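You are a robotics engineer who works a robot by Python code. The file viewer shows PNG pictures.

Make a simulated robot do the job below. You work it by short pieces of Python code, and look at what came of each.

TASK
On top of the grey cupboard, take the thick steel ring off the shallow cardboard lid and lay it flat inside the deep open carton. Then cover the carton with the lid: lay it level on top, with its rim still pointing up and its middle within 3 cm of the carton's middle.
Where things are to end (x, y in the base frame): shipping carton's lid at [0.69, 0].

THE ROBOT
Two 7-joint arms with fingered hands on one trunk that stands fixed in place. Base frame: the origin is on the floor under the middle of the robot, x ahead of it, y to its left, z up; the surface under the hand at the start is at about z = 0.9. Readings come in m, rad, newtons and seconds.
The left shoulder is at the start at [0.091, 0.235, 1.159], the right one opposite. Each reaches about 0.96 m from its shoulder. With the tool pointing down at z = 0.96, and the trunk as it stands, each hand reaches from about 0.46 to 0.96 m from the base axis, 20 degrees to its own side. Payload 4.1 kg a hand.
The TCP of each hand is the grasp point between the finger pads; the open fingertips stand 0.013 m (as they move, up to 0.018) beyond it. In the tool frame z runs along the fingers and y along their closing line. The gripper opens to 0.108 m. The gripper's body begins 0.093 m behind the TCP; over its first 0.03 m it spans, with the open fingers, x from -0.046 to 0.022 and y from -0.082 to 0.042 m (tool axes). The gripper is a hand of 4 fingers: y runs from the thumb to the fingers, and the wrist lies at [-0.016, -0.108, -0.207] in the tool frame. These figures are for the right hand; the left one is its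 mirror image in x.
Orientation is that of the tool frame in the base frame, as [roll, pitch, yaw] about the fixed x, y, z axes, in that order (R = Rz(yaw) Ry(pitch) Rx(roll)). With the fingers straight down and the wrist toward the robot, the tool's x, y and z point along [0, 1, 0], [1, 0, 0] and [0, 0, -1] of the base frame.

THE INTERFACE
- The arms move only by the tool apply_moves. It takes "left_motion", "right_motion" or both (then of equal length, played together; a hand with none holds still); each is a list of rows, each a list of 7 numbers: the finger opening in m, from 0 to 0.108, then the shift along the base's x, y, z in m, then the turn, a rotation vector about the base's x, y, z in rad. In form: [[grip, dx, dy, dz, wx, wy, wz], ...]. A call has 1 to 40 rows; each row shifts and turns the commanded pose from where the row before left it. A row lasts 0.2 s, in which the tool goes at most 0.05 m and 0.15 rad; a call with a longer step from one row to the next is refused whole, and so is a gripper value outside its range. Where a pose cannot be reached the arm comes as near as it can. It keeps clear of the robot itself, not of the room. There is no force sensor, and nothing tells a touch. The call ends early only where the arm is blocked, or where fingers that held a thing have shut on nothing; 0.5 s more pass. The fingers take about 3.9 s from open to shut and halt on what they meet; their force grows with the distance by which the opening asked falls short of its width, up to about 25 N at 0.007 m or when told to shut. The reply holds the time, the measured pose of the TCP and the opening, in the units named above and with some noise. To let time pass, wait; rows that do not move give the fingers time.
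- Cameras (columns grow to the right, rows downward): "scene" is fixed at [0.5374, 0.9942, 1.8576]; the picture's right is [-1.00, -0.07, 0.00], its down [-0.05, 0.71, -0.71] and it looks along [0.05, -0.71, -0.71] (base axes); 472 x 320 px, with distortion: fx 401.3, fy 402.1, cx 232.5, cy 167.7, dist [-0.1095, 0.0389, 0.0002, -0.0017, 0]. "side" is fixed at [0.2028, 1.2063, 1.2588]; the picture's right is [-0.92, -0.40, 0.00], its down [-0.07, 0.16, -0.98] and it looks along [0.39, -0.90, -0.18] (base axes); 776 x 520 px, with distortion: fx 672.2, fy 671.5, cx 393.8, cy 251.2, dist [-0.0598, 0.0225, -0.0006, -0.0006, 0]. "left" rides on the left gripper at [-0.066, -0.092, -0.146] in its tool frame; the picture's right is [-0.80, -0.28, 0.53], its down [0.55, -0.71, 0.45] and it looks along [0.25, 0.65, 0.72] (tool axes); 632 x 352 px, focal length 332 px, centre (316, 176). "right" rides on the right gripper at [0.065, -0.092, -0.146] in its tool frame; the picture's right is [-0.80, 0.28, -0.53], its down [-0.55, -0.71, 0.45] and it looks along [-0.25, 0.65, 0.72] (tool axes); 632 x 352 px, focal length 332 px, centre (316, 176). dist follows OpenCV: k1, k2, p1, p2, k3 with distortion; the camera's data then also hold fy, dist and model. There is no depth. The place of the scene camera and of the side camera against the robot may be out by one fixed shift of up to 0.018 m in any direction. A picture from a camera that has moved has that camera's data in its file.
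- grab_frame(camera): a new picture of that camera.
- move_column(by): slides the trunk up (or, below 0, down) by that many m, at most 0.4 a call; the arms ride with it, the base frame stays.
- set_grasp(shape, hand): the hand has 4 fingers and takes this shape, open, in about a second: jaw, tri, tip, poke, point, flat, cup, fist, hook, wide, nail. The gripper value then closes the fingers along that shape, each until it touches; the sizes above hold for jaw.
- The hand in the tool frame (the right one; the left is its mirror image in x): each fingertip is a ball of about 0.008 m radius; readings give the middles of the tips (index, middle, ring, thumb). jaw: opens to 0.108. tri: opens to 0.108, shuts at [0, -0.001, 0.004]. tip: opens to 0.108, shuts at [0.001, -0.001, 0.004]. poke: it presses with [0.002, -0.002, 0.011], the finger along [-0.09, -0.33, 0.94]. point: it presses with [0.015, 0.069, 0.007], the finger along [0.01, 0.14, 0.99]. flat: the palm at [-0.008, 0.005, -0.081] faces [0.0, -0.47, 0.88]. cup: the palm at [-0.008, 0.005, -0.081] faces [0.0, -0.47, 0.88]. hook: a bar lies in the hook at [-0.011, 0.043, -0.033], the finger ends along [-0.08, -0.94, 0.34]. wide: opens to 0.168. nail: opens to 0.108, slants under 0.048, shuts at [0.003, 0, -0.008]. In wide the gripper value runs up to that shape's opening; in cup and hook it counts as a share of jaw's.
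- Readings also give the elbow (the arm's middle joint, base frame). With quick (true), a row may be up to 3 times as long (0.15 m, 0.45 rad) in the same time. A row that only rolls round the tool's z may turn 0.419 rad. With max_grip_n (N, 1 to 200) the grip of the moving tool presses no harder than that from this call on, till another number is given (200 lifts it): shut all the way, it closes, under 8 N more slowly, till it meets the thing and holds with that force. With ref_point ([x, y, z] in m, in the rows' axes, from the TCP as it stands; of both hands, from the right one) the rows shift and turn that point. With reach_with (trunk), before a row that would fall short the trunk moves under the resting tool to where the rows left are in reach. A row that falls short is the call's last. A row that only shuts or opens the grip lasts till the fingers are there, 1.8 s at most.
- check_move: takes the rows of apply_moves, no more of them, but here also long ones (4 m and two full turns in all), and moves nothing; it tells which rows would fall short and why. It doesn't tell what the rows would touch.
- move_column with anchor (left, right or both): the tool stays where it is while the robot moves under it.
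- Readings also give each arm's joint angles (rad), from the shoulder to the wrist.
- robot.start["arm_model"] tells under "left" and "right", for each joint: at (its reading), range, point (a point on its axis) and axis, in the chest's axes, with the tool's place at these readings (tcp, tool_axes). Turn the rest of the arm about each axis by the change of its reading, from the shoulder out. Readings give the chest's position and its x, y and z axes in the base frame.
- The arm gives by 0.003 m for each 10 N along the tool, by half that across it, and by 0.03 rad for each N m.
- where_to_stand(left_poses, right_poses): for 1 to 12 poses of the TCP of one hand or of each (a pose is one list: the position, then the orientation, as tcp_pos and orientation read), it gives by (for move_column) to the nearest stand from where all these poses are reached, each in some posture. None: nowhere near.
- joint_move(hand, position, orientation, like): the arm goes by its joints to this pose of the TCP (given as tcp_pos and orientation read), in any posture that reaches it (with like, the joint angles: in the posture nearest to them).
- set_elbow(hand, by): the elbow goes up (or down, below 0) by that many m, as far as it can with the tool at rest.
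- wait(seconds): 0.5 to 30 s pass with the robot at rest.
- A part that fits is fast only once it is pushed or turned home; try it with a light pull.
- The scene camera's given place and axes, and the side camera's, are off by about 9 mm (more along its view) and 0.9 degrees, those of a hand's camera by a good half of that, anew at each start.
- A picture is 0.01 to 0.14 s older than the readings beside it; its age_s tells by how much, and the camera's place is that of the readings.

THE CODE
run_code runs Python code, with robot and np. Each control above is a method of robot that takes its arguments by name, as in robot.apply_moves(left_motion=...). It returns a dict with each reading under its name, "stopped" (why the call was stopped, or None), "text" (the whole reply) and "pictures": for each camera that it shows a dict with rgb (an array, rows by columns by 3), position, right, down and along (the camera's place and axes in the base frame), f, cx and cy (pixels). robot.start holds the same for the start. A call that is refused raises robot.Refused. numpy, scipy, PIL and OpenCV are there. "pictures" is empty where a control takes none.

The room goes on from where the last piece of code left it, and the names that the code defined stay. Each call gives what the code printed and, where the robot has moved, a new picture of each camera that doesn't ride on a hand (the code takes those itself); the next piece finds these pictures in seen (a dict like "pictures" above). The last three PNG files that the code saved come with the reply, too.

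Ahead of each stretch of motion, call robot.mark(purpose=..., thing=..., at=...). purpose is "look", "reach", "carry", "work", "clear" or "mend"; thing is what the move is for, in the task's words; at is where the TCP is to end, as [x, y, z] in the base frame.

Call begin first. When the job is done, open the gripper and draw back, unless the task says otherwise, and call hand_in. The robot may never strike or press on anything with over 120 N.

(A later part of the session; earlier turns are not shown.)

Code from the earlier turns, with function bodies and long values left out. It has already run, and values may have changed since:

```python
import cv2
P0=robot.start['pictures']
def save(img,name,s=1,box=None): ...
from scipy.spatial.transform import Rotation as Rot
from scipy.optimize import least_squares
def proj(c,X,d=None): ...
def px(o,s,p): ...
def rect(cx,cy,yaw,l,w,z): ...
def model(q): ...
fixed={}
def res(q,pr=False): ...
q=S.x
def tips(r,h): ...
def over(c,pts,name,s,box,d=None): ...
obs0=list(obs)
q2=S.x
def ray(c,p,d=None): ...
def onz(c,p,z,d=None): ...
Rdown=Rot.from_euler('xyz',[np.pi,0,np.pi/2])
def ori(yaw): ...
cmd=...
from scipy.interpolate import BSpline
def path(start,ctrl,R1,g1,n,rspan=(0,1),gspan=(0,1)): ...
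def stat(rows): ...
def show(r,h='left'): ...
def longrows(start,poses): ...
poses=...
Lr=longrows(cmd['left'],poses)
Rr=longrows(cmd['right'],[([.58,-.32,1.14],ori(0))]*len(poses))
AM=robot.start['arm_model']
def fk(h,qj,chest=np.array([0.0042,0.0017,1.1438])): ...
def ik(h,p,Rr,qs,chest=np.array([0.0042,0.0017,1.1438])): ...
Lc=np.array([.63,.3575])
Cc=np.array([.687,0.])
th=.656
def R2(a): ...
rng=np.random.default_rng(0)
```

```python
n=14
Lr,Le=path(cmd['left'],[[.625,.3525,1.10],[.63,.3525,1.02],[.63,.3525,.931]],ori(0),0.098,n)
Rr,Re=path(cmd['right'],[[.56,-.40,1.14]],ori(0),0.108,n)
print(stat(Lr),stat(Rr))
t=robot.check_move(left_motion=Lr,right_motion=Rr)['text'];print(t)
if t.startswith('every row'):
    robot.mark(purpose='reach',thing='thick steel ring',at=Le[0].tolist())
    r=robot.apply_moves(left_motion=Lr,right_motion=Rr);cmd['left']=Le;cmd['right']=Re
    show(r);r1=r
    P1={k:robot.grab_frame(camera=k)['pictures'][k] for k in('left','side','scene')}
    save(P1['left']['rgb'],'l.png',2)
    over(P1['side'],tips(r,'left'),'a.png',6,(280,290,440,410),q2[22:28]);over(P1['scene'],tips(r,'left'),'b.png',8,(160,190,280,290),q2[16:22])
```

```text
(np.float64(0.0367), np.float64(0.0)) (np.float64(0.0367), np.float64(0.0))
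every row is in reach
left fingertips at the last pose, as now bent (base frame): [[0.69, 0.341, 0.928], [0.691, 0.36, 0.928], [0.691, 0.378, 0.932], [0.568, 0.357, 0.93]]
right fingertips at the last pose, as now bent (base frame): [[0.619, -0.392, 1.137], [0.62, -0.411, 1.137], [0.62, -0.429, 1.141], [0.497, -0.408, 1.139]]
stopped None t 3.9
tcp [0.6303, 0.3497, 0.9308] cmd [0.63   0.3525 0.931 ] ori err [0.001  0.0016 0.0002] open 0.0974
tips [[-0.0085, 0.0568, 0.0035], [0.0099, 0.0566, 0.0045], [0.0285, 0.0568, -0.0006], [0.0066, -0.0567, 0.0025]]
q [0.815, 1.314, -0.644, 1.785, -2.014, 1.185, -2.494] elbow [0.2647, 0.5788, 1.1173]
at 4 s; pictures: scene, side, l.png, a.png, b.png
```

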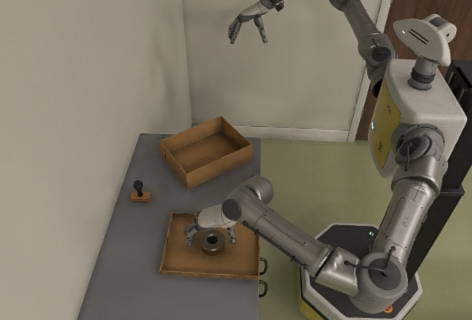

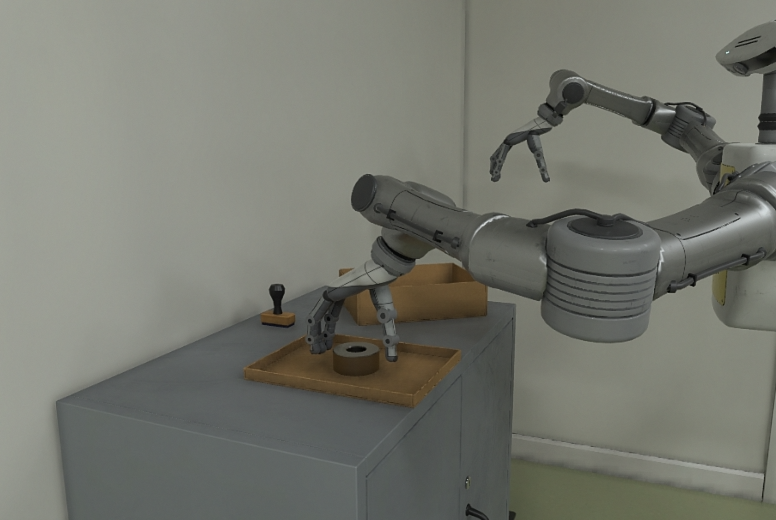

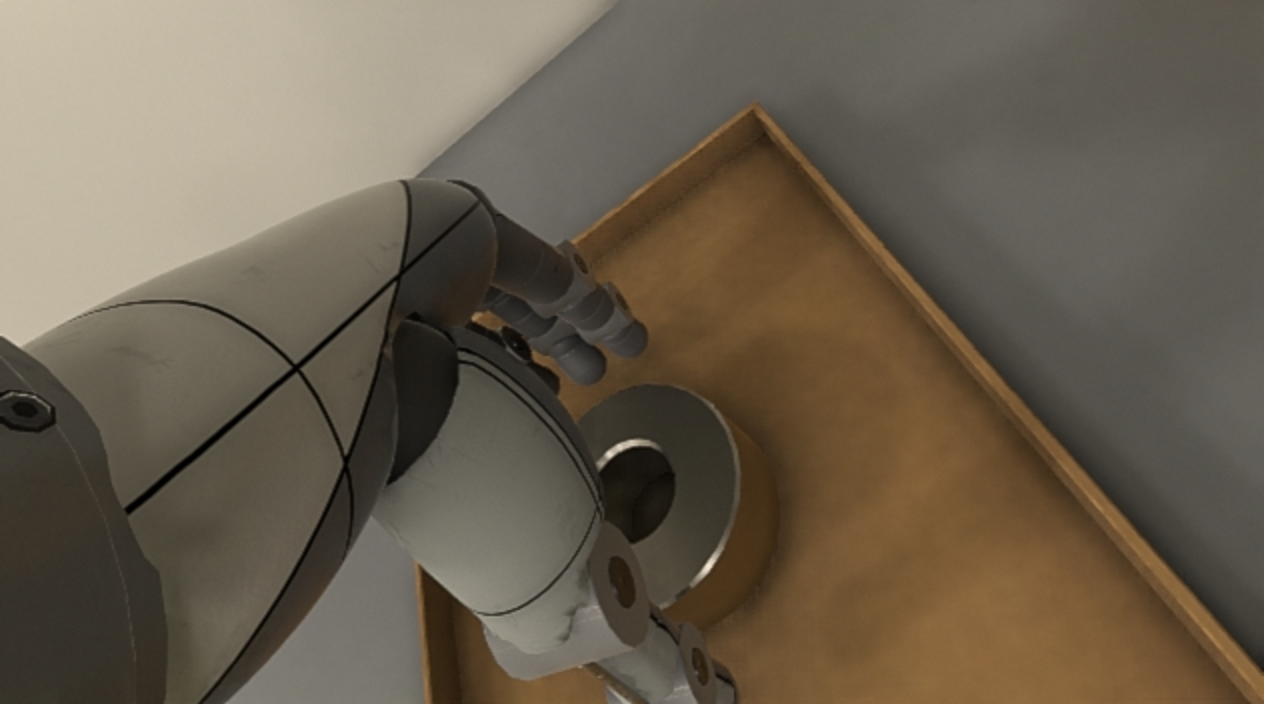

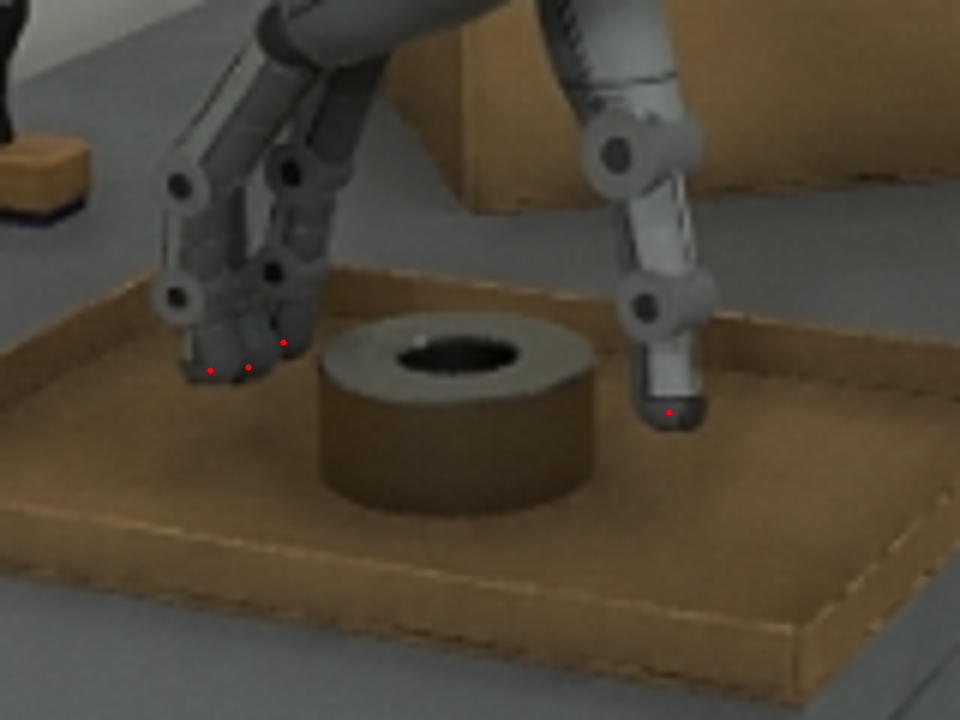

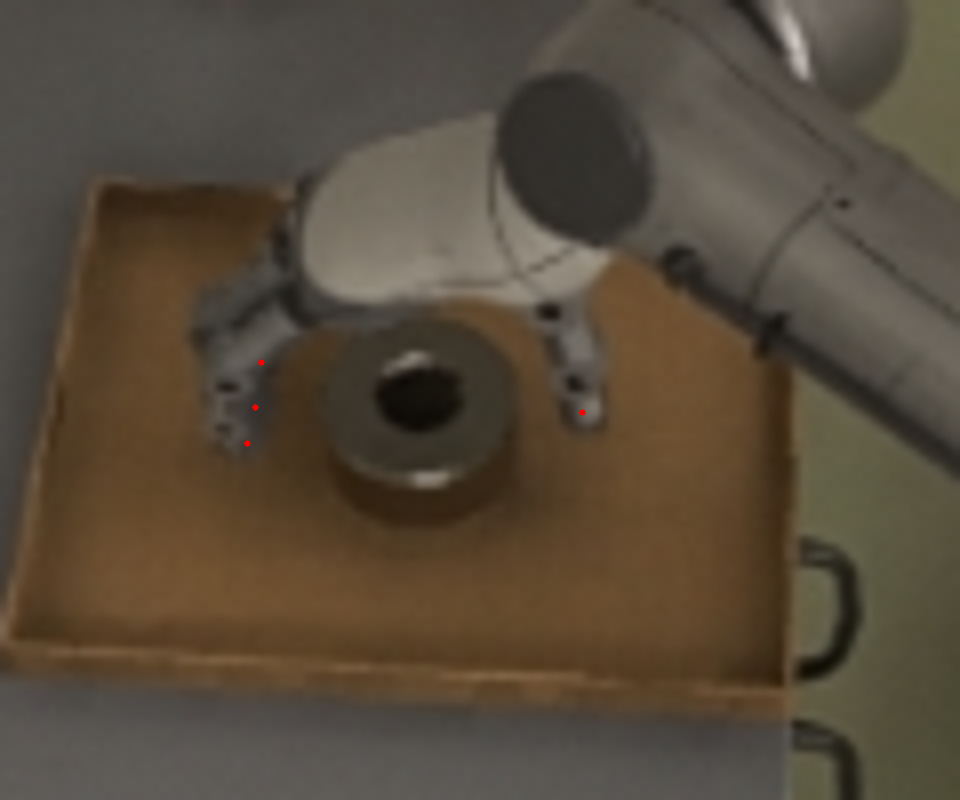

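```python
T1=tips(r1,'left');fixed.update(Lt1=T1[3],Li1=T1[0])
obs=list(obs0)
obs.append(('left',P1['left'],'A',px((0,0),2,(756,101))))
S=least_squares(res,q);print(S.x[:16],S.cost);print(S.x[16:].reshape(4,6))
obs.append(('side',P1['side'],'Lt1',px((280,290),6,(669,398))))
obs.append(('side',P1['side'],'Li1',px((280,290),6,(281,327))))
obs.append(('scene',P1['scene'],'Lt1',px((160,190),8,(583,411))))
S=least_squares(res,q);q3=S.x;print(q3[:16],S.cost);print(q3[16:].reshape(4,6))
a=np.linspace(0,2*np.pi,24,endpoint=False)
circ=lambda c,r_:np.c_[c[0]+r_*np.cos(a),c[1]+r_*np.sin(a),np.full(24,c[2])]
M=model(q3)
edges=lambda M,s:np.concatenate([np.linspace(M[s[i]],M[s[(i+1)%4]],20) for i in range(4)])
over(P1['left'],np.r_[circ(q3[13:16],.0346),circ(q3[13:16],.015),circ(q3[13:16]-[0,0,.027],.0346),edges(M,'ABCD'),T1],'l.png',2,(0,0,632,352),q3[28:34])
print(r1['chest position'],r1['chest axes'])
```

```text
[ 0.8957  0.6338  0.3572  0.0028  0.2604  0.1978  0.016   0.6919 -0.0019  0.6579  0.2492  0.1887  0.067   0.6333  0.3575  0.9261] 13.956444637640477
[[ 0.0016  0.0067  0.0024  0.0001 -0.0017 -0.0025]
 [-0.004   0.0152  0.0022 -0.0006 -0.0013 -0.0044]
 [-0.0023 -0.0005 -0.0031  0.0004  0.0016 -0.0006]
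 [ 0.0011  0.0006  0.0014  0.0019  0.0019  0.0051]]
[ 0.9004  0.6304  0.3552  0.0034  0.2587  0.1966  0.0158  0.6884 -0.0018  0.6583  0.2476  0.1874  0.0666  0.6301  0.3555  0.9308] 16.49280989208508
[[ 0.0037  0.0043  0.0067 -0.0007 -0.0024 -0.0015]
 [-0.0003  0.0117  0.0081 -0.0009 -0.001  -0.0042]
 [-0.0023 -0.0022 -0.0061  0.0026  0.0001 -0.0013]
 [ 0.0015  0.0011 -0.0018  0.0023  0.0028  0.0053]]
[0.0038, 0.0002, 1.1433] [[1.0, 0.0, -0.0034], [0.0, 1.0, 0.0001], [0.0034, -0.0001, 1.0]]
at 4 s; pictures: l.png
```

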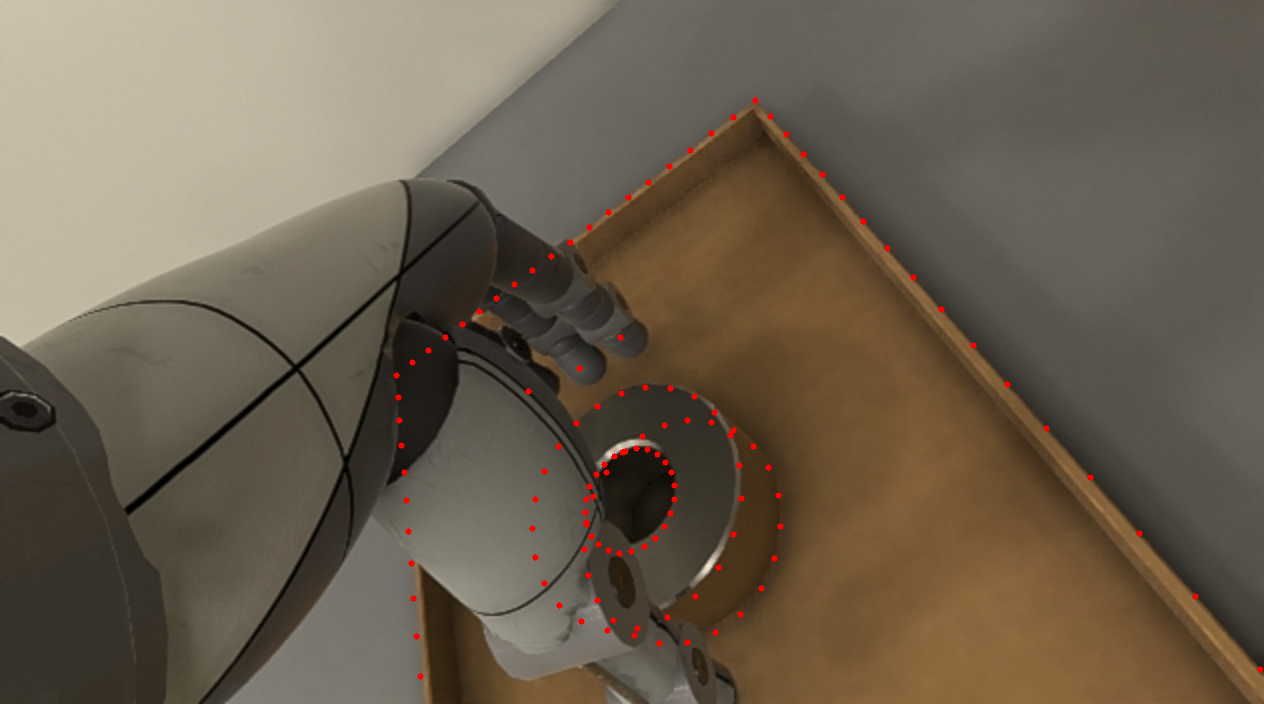

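```python
def go(rows,end=None,**k):
    r=robot.apply_moves(left_motion=rows,**k)
    if end is None:
        p,R,g=cmd['left'];p=p.copy()
        for w in rows: p=p+np.array(w[1:4]);R=Rot.from_rotvec(w[4:])*R;g=w[0]
        end=[p,R,g]
    cmd['left']=end;show(r);return r
def grab(): return {k:robot.grab_frame(camera=k)['pictures'][k] for k in('left','side','scene')}
robot.mark(purpose='reach',thing='thick steel ring',at=[.63,.351,.921])
r2=go([[.092,0,.0005,-.005,0,0,0],[.086,0,.0005,-.005,0,0,0],[0,0,0,0,0,0,0]])
P2=grab();save(P2['left']['rgb'],'l.png',2);over(P2['side'],tips(r2,'left'),'a.png',6,(280,290,440,410),q3[22:28])
print(r2['text'])
```

```text
stopped None t 6.0
tcp [0.6302, 0.35, 0.9215] cmd [0.63   0.3535 0.921 ] ori err [0.001  0.0016 0.0022] open 0.0604
tips [[-0.0097, 0.0422, 0.0049], [0.0096, 0.045, 0.0046], [0.0284, 0.0395, 0.0], [0.0031, -0.0338, 0.0026]]
q [0.799, 1.312, -0.649, 1.787, -2.025, 1.169, -2.489] elbow [0.2602, 0.5775, 1.1149]
clock: 6.0
left_tcp_pos: [0.6302, 0.35, 0.9215]
left_orientation: [-3.14, -0.001, 1.573]
left_opening: 0.0604
left_shape: jaw
left_fingertips: [[-0.0097, 0.0422, 0.0049], [0.0096, 0.045, 0.0046], [0.0284, 0.0395, 0.0], [0.0031, -0.0338, 0.0026]]
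left_joint angles: [0.799, 1.312, -0.649, 1.787, -2.025, 1.169, -2.489]
left_elbow: [0.2602, 0.5775, 1.1149]
right_tcp_pos: [0.5587, -0.4013, 1.1409]
right_orientation: [-3.141, 0.0, 1.571]
right_opening: 0.1077
right_shape: jaw
right_fingertips: [[0.0092, 0.0601, 0.0036], [-0.0091, 0.0621, 0.0036], [-0.0282, 0.0617, 0.0005], [-0.0063, -0.0612, 0.002]]
right_joint angles: [1.225, 1.696, -0.798, 1.792, -1.539, 1.302, -2.658]
right_elbow: [0.1825, -0.5948, 1.2573]
left joints allow a turn about the tool's z of: [0.349, -5.76]
trunk travel left (down, up): [-0.651, 0.289]
chest position: [0.0037, 0.0002, 1.1433]
chest axes: [[1.0, 0.0, -0.0033], [0.0, 1.0, 0.0002], [0.0033, -0.0002, 1.0]]
at 6 s; pictures: scene, side, l.png, a.png
```

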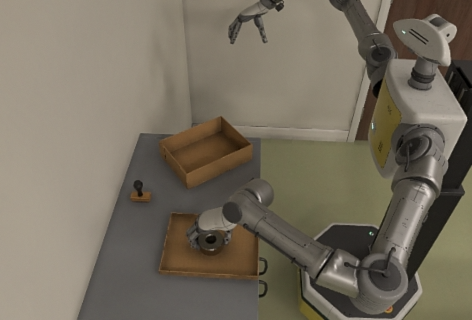

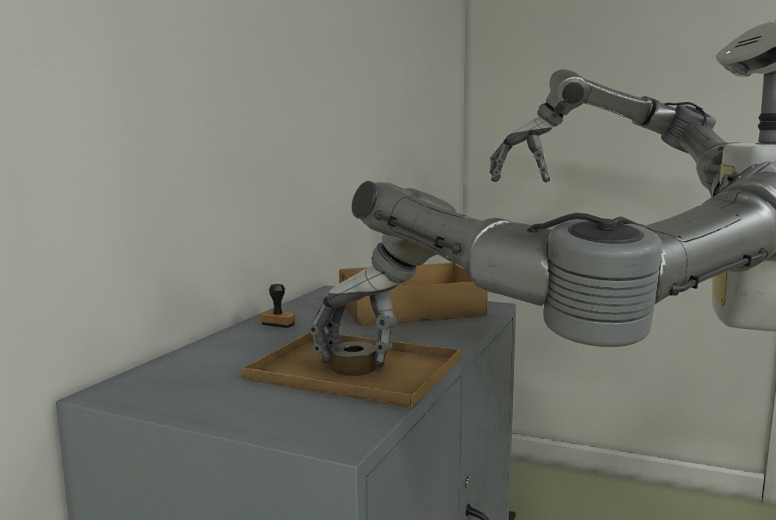

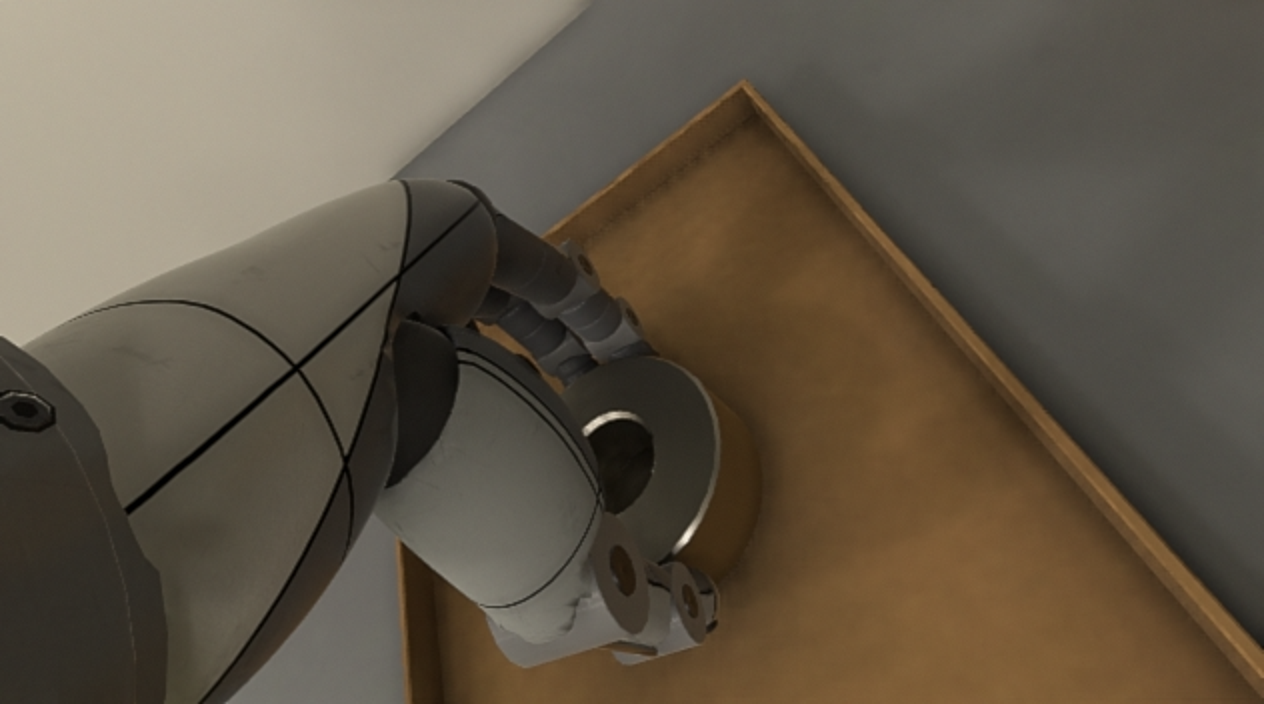

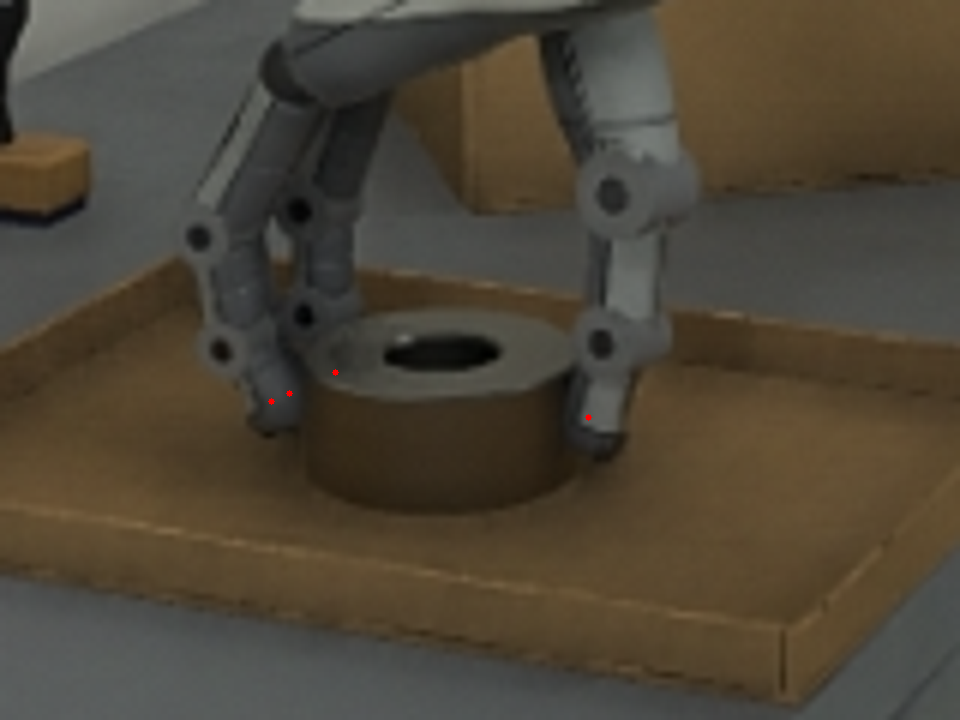

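```python
robot.mark(purpose='carry',thing='thick steel ring',at=[.683,-.007,.922])
rows,e=path(cmd['left'],[cmd['left'][0]+[0,0,.045]],ori(0),0,5)
r3=go(rows,e)
P3=grab();save(P3['left']['rgb'],'l.png',2);over(P3['side'],tips(r3,'left'),'a.png',5,(230,260,480,420),q3[22:28])
```

```text
stopped None t 7.5
tcp [0.6288, 0.3525, 0.9666] cmd [0.63   0.3535 0.966 ] ori err [-0.      0.0036  0.0002] open 0.0591
tips [[-0.0097, 0.0422, 0.0049], [0.0096, 0.045, 0.0046], [0.0284, 0.0395, 0.0], [0.0024, -0.0346, 0.0028]]
q [0.864, 1.342, -0.625, 1.782, -1.955, 1.232, -2.515] elbow [0.2622, 0.5774, 1.1341]
at 7 s; pictures: scene, side, l.png, a.png
```

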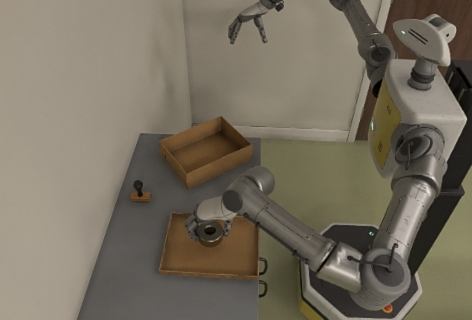

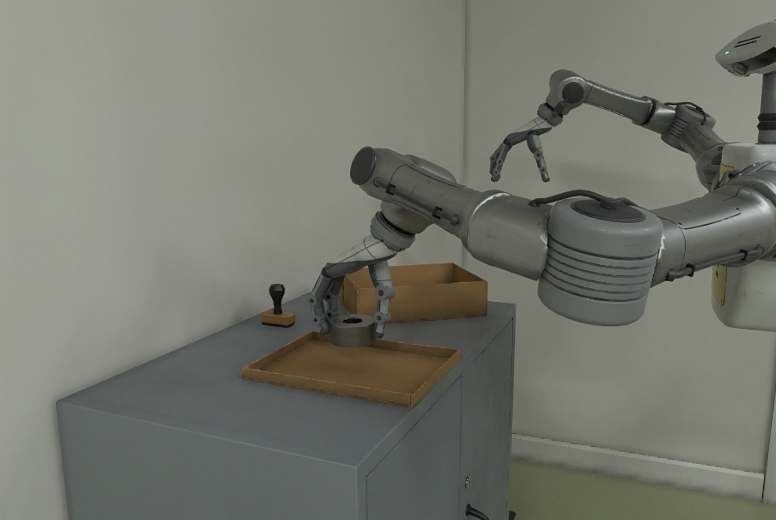

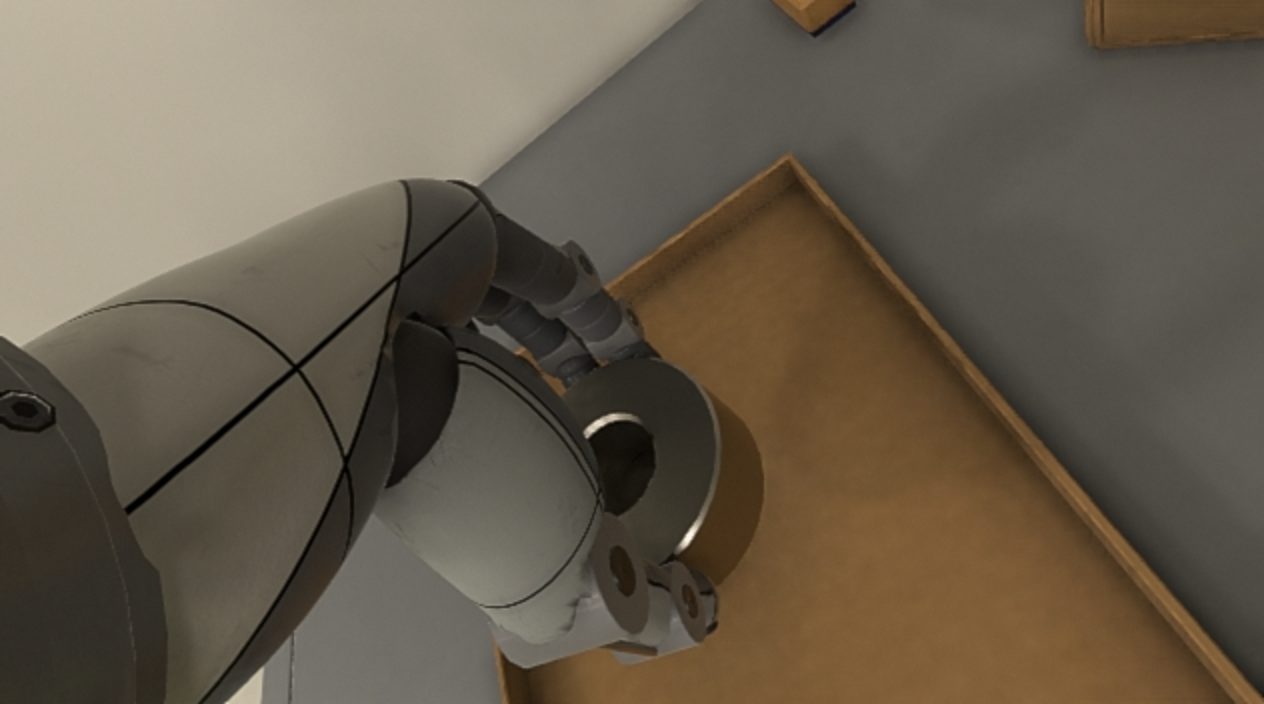

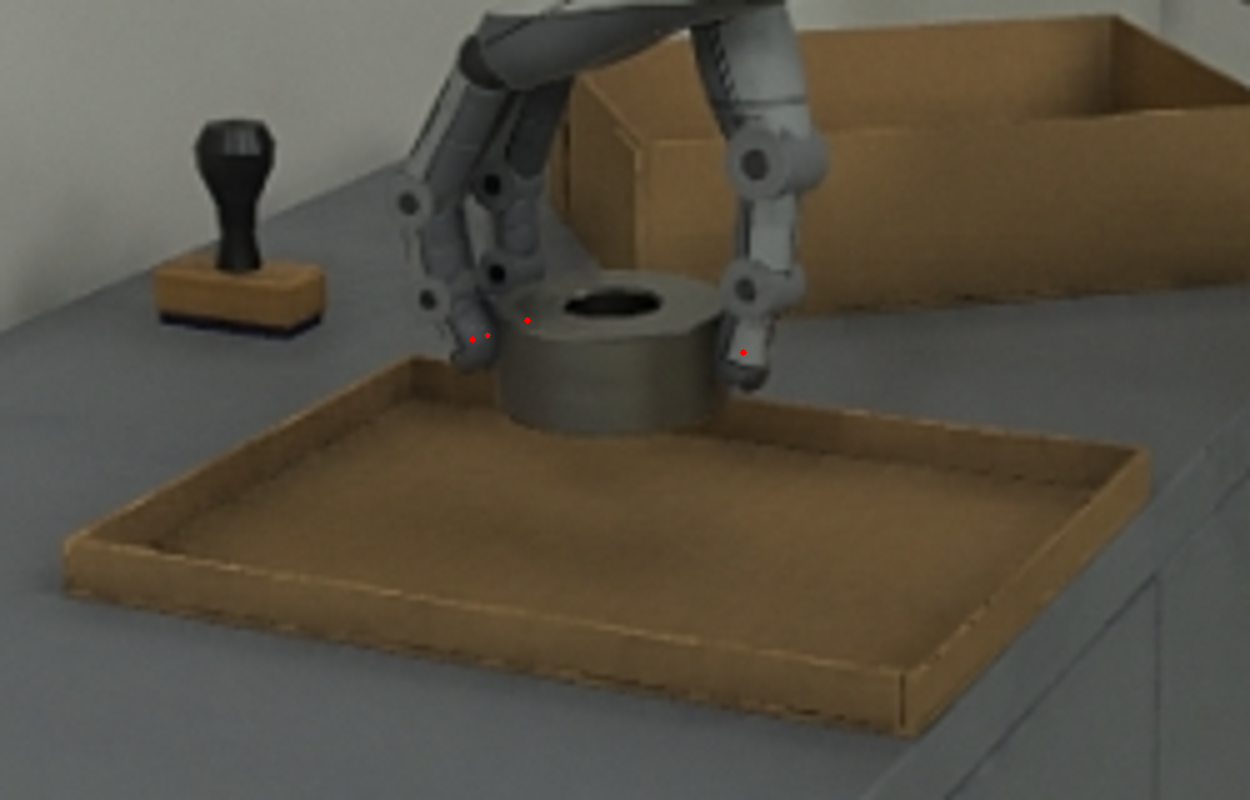

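```python
rows,e=path(cmd['left'],[[.632,.34,1.04],[.675,.05,1.06],[.683,-.007,1.04],[.683,-.007,.98],[.683,-.007,.9212]],ori(0),0,22)
Pp=cmd['left'][0]+np.cumsum(np.array(rows)[:,1:4],axis=0);W=edges(M,'EFGH')
print(np.c_[Pp,[np.linalg.norm(W[:,:2]-p[:2],axis=1).min() for p in Pp]],stat(rows))
t=robot.check_move(left_motion=rows)['text'];print(t)
if t.startswith('every row'):
    r4=go(rows,e)
    P4=grab();over(P4['left'],edges(M,'EFGH'),'l.png',2,(0,0,632,352),q3[28:34]);save(P4['scene']['rgb'],'b.png',8,(150,100,270,200))
```

```text
[[ 0.6301  0.353   0.9685  0.2276]
 [ 0.6304  0.3508  0.9758  0.2255]
 [ 0.6312  0.3453  0.9869  0.2202]
 [ 0.6328  0.3345  1.0001  0.2099]
 [ 0.6353  0.3177  1.013   0.1938]
 [ 0.6386  0.2953  1.0243  0.1728]
 [ 0.6426  0.2685  1.0334  0.1483]
 [ 0.6471  0.2383  1.0405  0.1216]
 [ 0.6519  0.2055  1.0456  0.0927]
 [ 0.657   0.1711  1.049   0.0625]
 [ 0.6622  0.1359  1.051   0.0317]
 [ 0.6674  0.1006  1.0519  0.0005]
 [ 0.6725  0.0661  1.0515  0.0304]
 [ 0.6773  0.0331  1.0481  0.0595]
 [ 0.6812  0.0061  1.034   0.0832]
 [ 0.6826 -0.0039  1.0075  0.0917]
 [ 0.6829 -0.0062  0.9824  0.0936]
 [ 0.683  -0.0068  0.961   0.0931]
 [ 0.683  -0.007   0.9438  0.0929]
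 [ 0.683  -0.007   0.9314  0.0929]
 [ 0.683  -0.007   0.9238  0.0929]
 [ 0.683  -0.007   0.9212  0.0929]] (np.float64(0.0357), np.float64(0.0))
every row is in reach
left fingertips at the last pose, as now bent (base frame): [[0.724, -0.018, 0.917], [0.727, 0.001, 0.918], [0.722, 0.019, 0.922], [0.647, -0.006, 0.919]]
stopped None t 12.4
tcp [0.6809, -0.011, 0.9228] cmd [ 0.683  -0.007   0.9212] ori err [ 0.     -0.0004  0.0022] open 0.0586
tips [[-0.008, 0.0423, 0.0037], [0.0096, 0.045, 0.0046], [0.027, 0.0394, 0.0001], [0.0024, -0.0346, 0.0028]]
q [1.285, 0.531, -0.942, 1.529, -2.374, 1.536, -2.04] elbow [0.457, 0.3224, 1.0954]
at 12 s; pictures: scene, side, l.png, b.png
```

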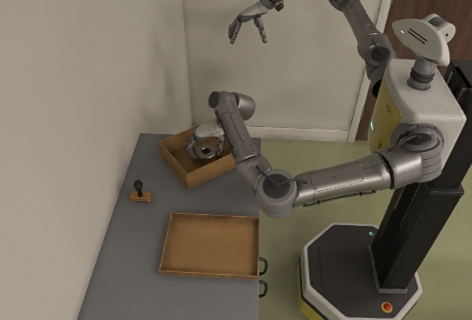

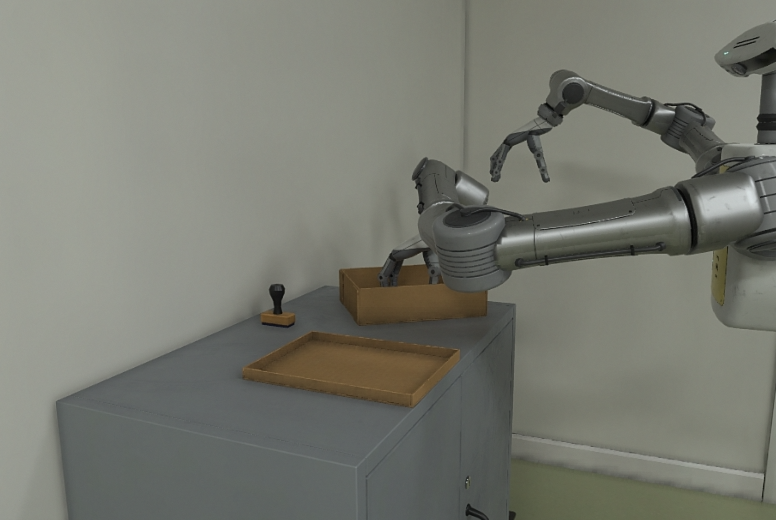

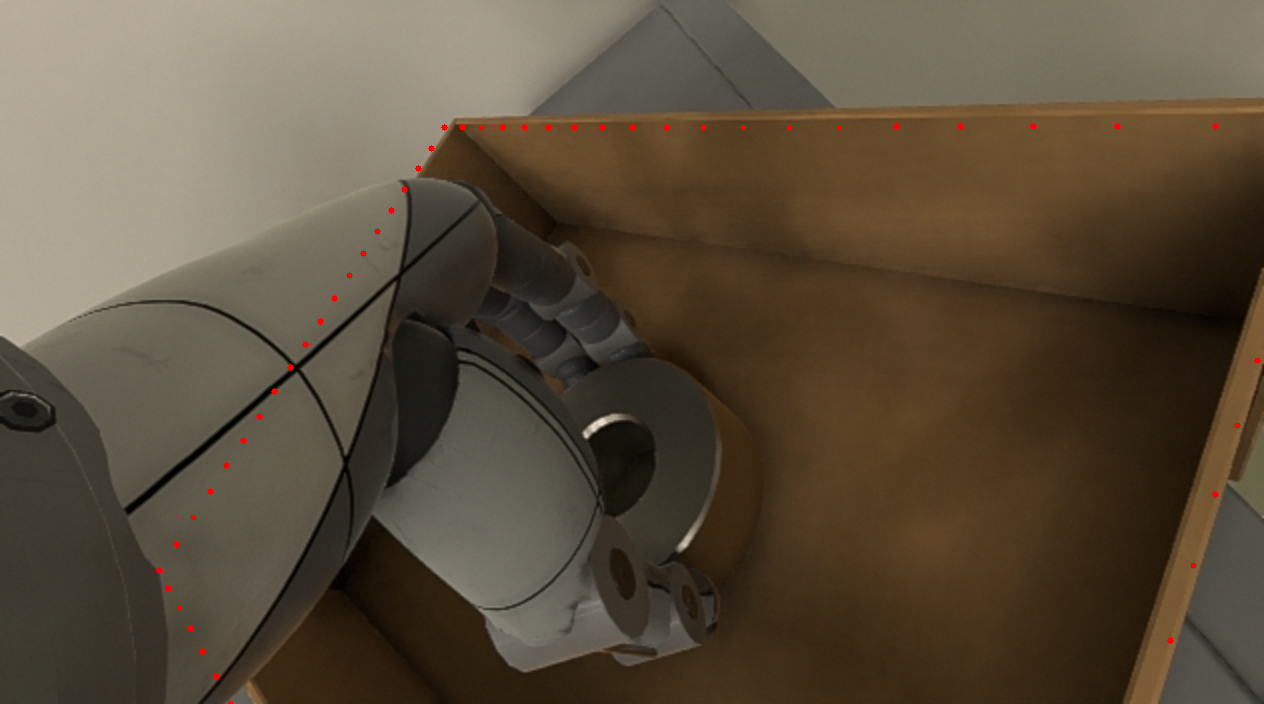

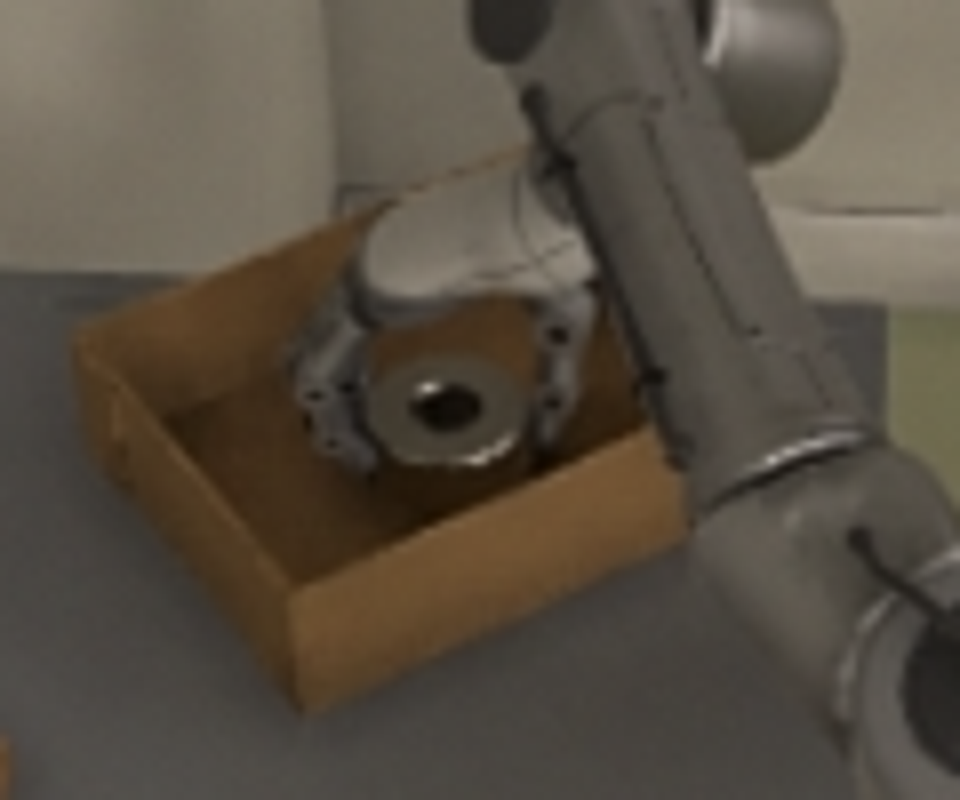

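```python
save(P4['side']['rgb'],'sd.png',5,(230,250,500,420));save(P4['scene']['rgb'],'s.png',5,(110,100,290,300))
tilt=np.radians(10)
def oril(yaw,t=None): return Rot.from_euler('z',yaw)*Rot.from_euler('y',-(tilt if t is None else t))*Rdown
print(oril(0).as_matrix())
ps=[([.68,0,1.03],ori(0)),([.506,.352,1.0],oril(0)),([.506,.352,.917],oril(0)),([.506,.352,1.03],oril(0)),([.588,-.083,1.03],oril(th)),([.588,-.083,.984],oril(th))]
print(robot.check_move(left_motion=longrows(cmd['left'],ps))['text'])
```

```text
[[ 0.      0.9848  0.1736]
 [ 1.     -0.     -0.    ]
 [ 0.      0.1736 -0.9848]]
every row is in reach
left fingertips at the last pose, as now bent (base frame): [[0.625, -0.066, 0.988], [0.617, -0.05, 0.989], [0.601, -0.04, 0.991], [0.558, -0.103, 0.975]]
at 12 s; pictures: scene, side, sd.png, s.png
```

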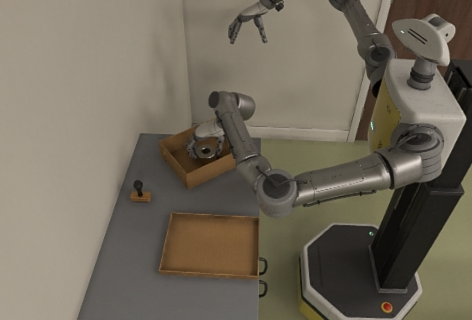

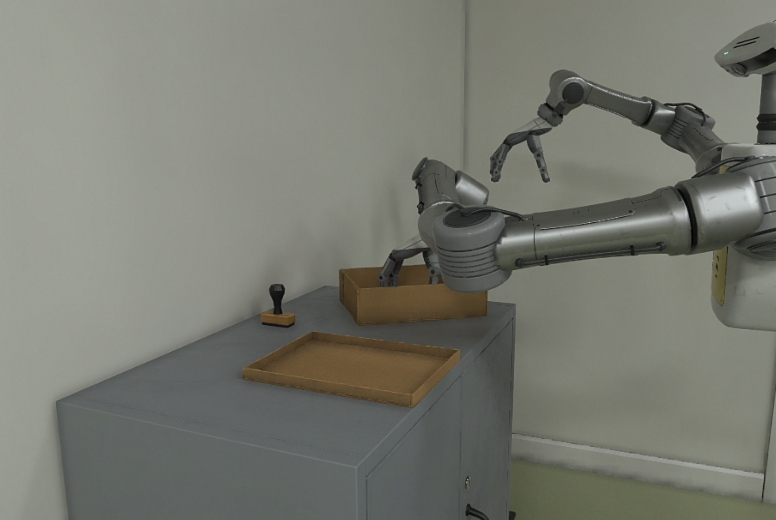

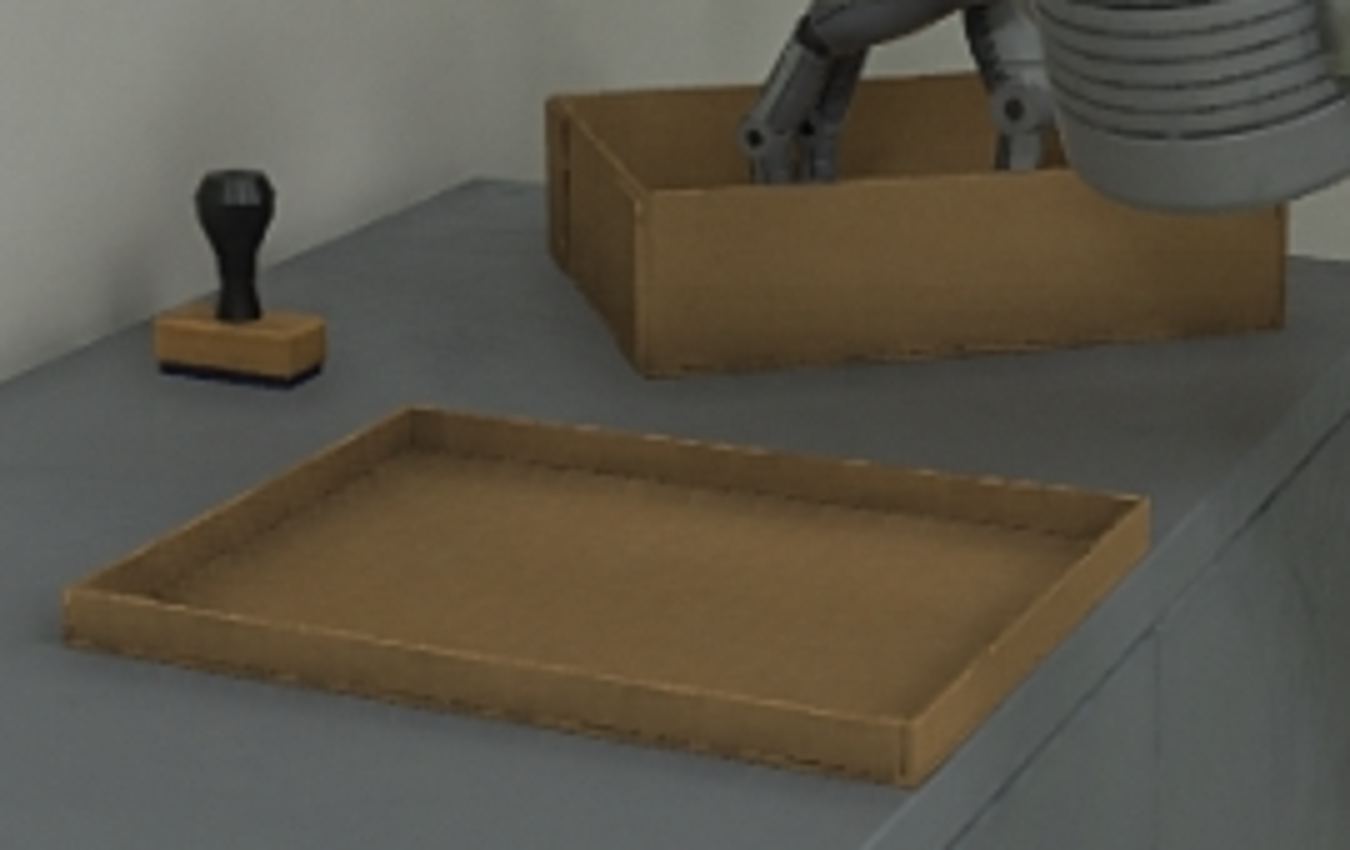

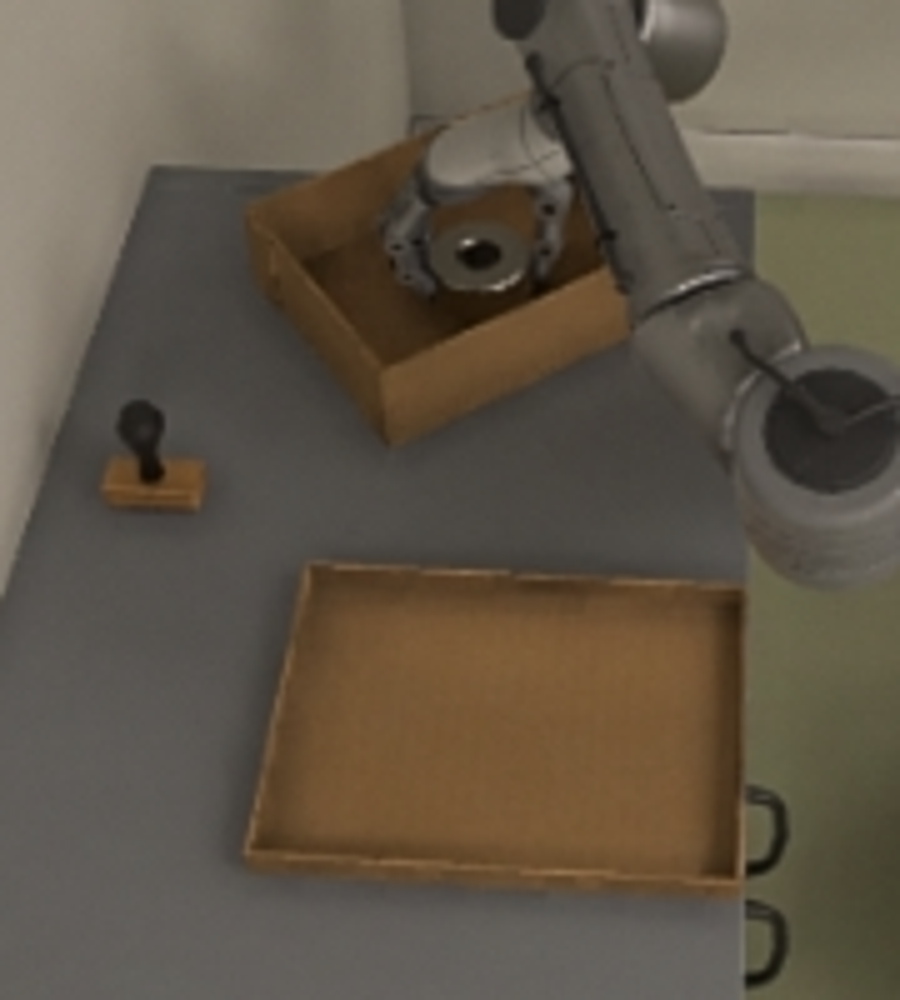

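```python
robot.mark(purpose='clear',thing='thick steel ring',at=[.68,0,1.0])
st=[cmd['left'][0],cmd['left'][1],.088]
rows,e=path(st,[[.683,-.007,.97],[.68,0,1.0]],ori(0),.088,5)
r5=go([[.088,0,0,0,0,0,0]]+rows,e)
P5=grab();over(P5['left'],edges(M,'EFGH'),'l0.png',2,(0,0,632,352),q3[28:34])
rows,e=path(cmd['left'],[[.66,.04,1.04],[.52,.32,1.03],[.505,.352,1.0],[.505,.352,.934]],oril(0),.032,17,gspan=(0,.7),rspan=(0,.85))
print(stat(rows));t=robot.check_move(left_motion=rows)['text'];print(t)
if t.startswith('every row') and r5['stopped'] is None:
    robot.mark(purpose='reach',thing='shallow cardboard lid',at=[.505,.352,.916])
    r6=go(rows,e)
    P6=grab();q4=q3.copy();q4[1]+=.0027;M=model(q4)
    over(P6['left'],np.r_[edges(M,'ABCD'),tips(r6,'left')],'l.png',2,(0,0,632,352),q3[28:34]);over(P6['side'],tips(r6,'left'),'a.png',8,(370,300,500,420),q3[22:28])
```

```text
stopped None t 15.7
tcp [0.6793, -0.0026, 1.0011] cmd [0.68 0.   1.  ] ori err [ 0.     -0.0026  0.0012] open 0.0886
tips [[-0.0077, 0.0513, 0.0054], [0.0097, 0.0517, 0.0047], [0.028, 0.0534, 0.0003], [0.0066, -0.0506, 0.0027]]
q [1.382, 0.569, -0.88, 1.534, -2.281, 1.623, -2.079] elbow [0.4626, 0.326, 1.1354]
(np.float64(0.042), np.float64(0.019))
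every row is in reach
left fingertips at the last pose, as now bent (base frame): [[0.555, 0.342, 0.939], [0.556, 0.36, 0.94], [0.556, 0.378, 0.944], [0.455, 0.356, 0.923]]
stopped None t 19.4
tcp [0.5049, 0.3503, 0.9344] cmd [0.505 0.352 0.934] ori err [ 0.003  -0.0031 -0.0008] open 0.0339
tips [[-0.0085, 0.0245, 0.0038], [0.0105, 0.0232, 0.0045], [0.0275, 0.0237, 0.0001], [0.0019, -0.0244, 0.0028]]
q [0.559, 1.689, -0.578, 2.295, -2.206, 0.946, -2.049] elbow [0.1524, 0.6132, 1.203]
at 19 s; pictures: scene, side, l0.png, l.png, a.png
```

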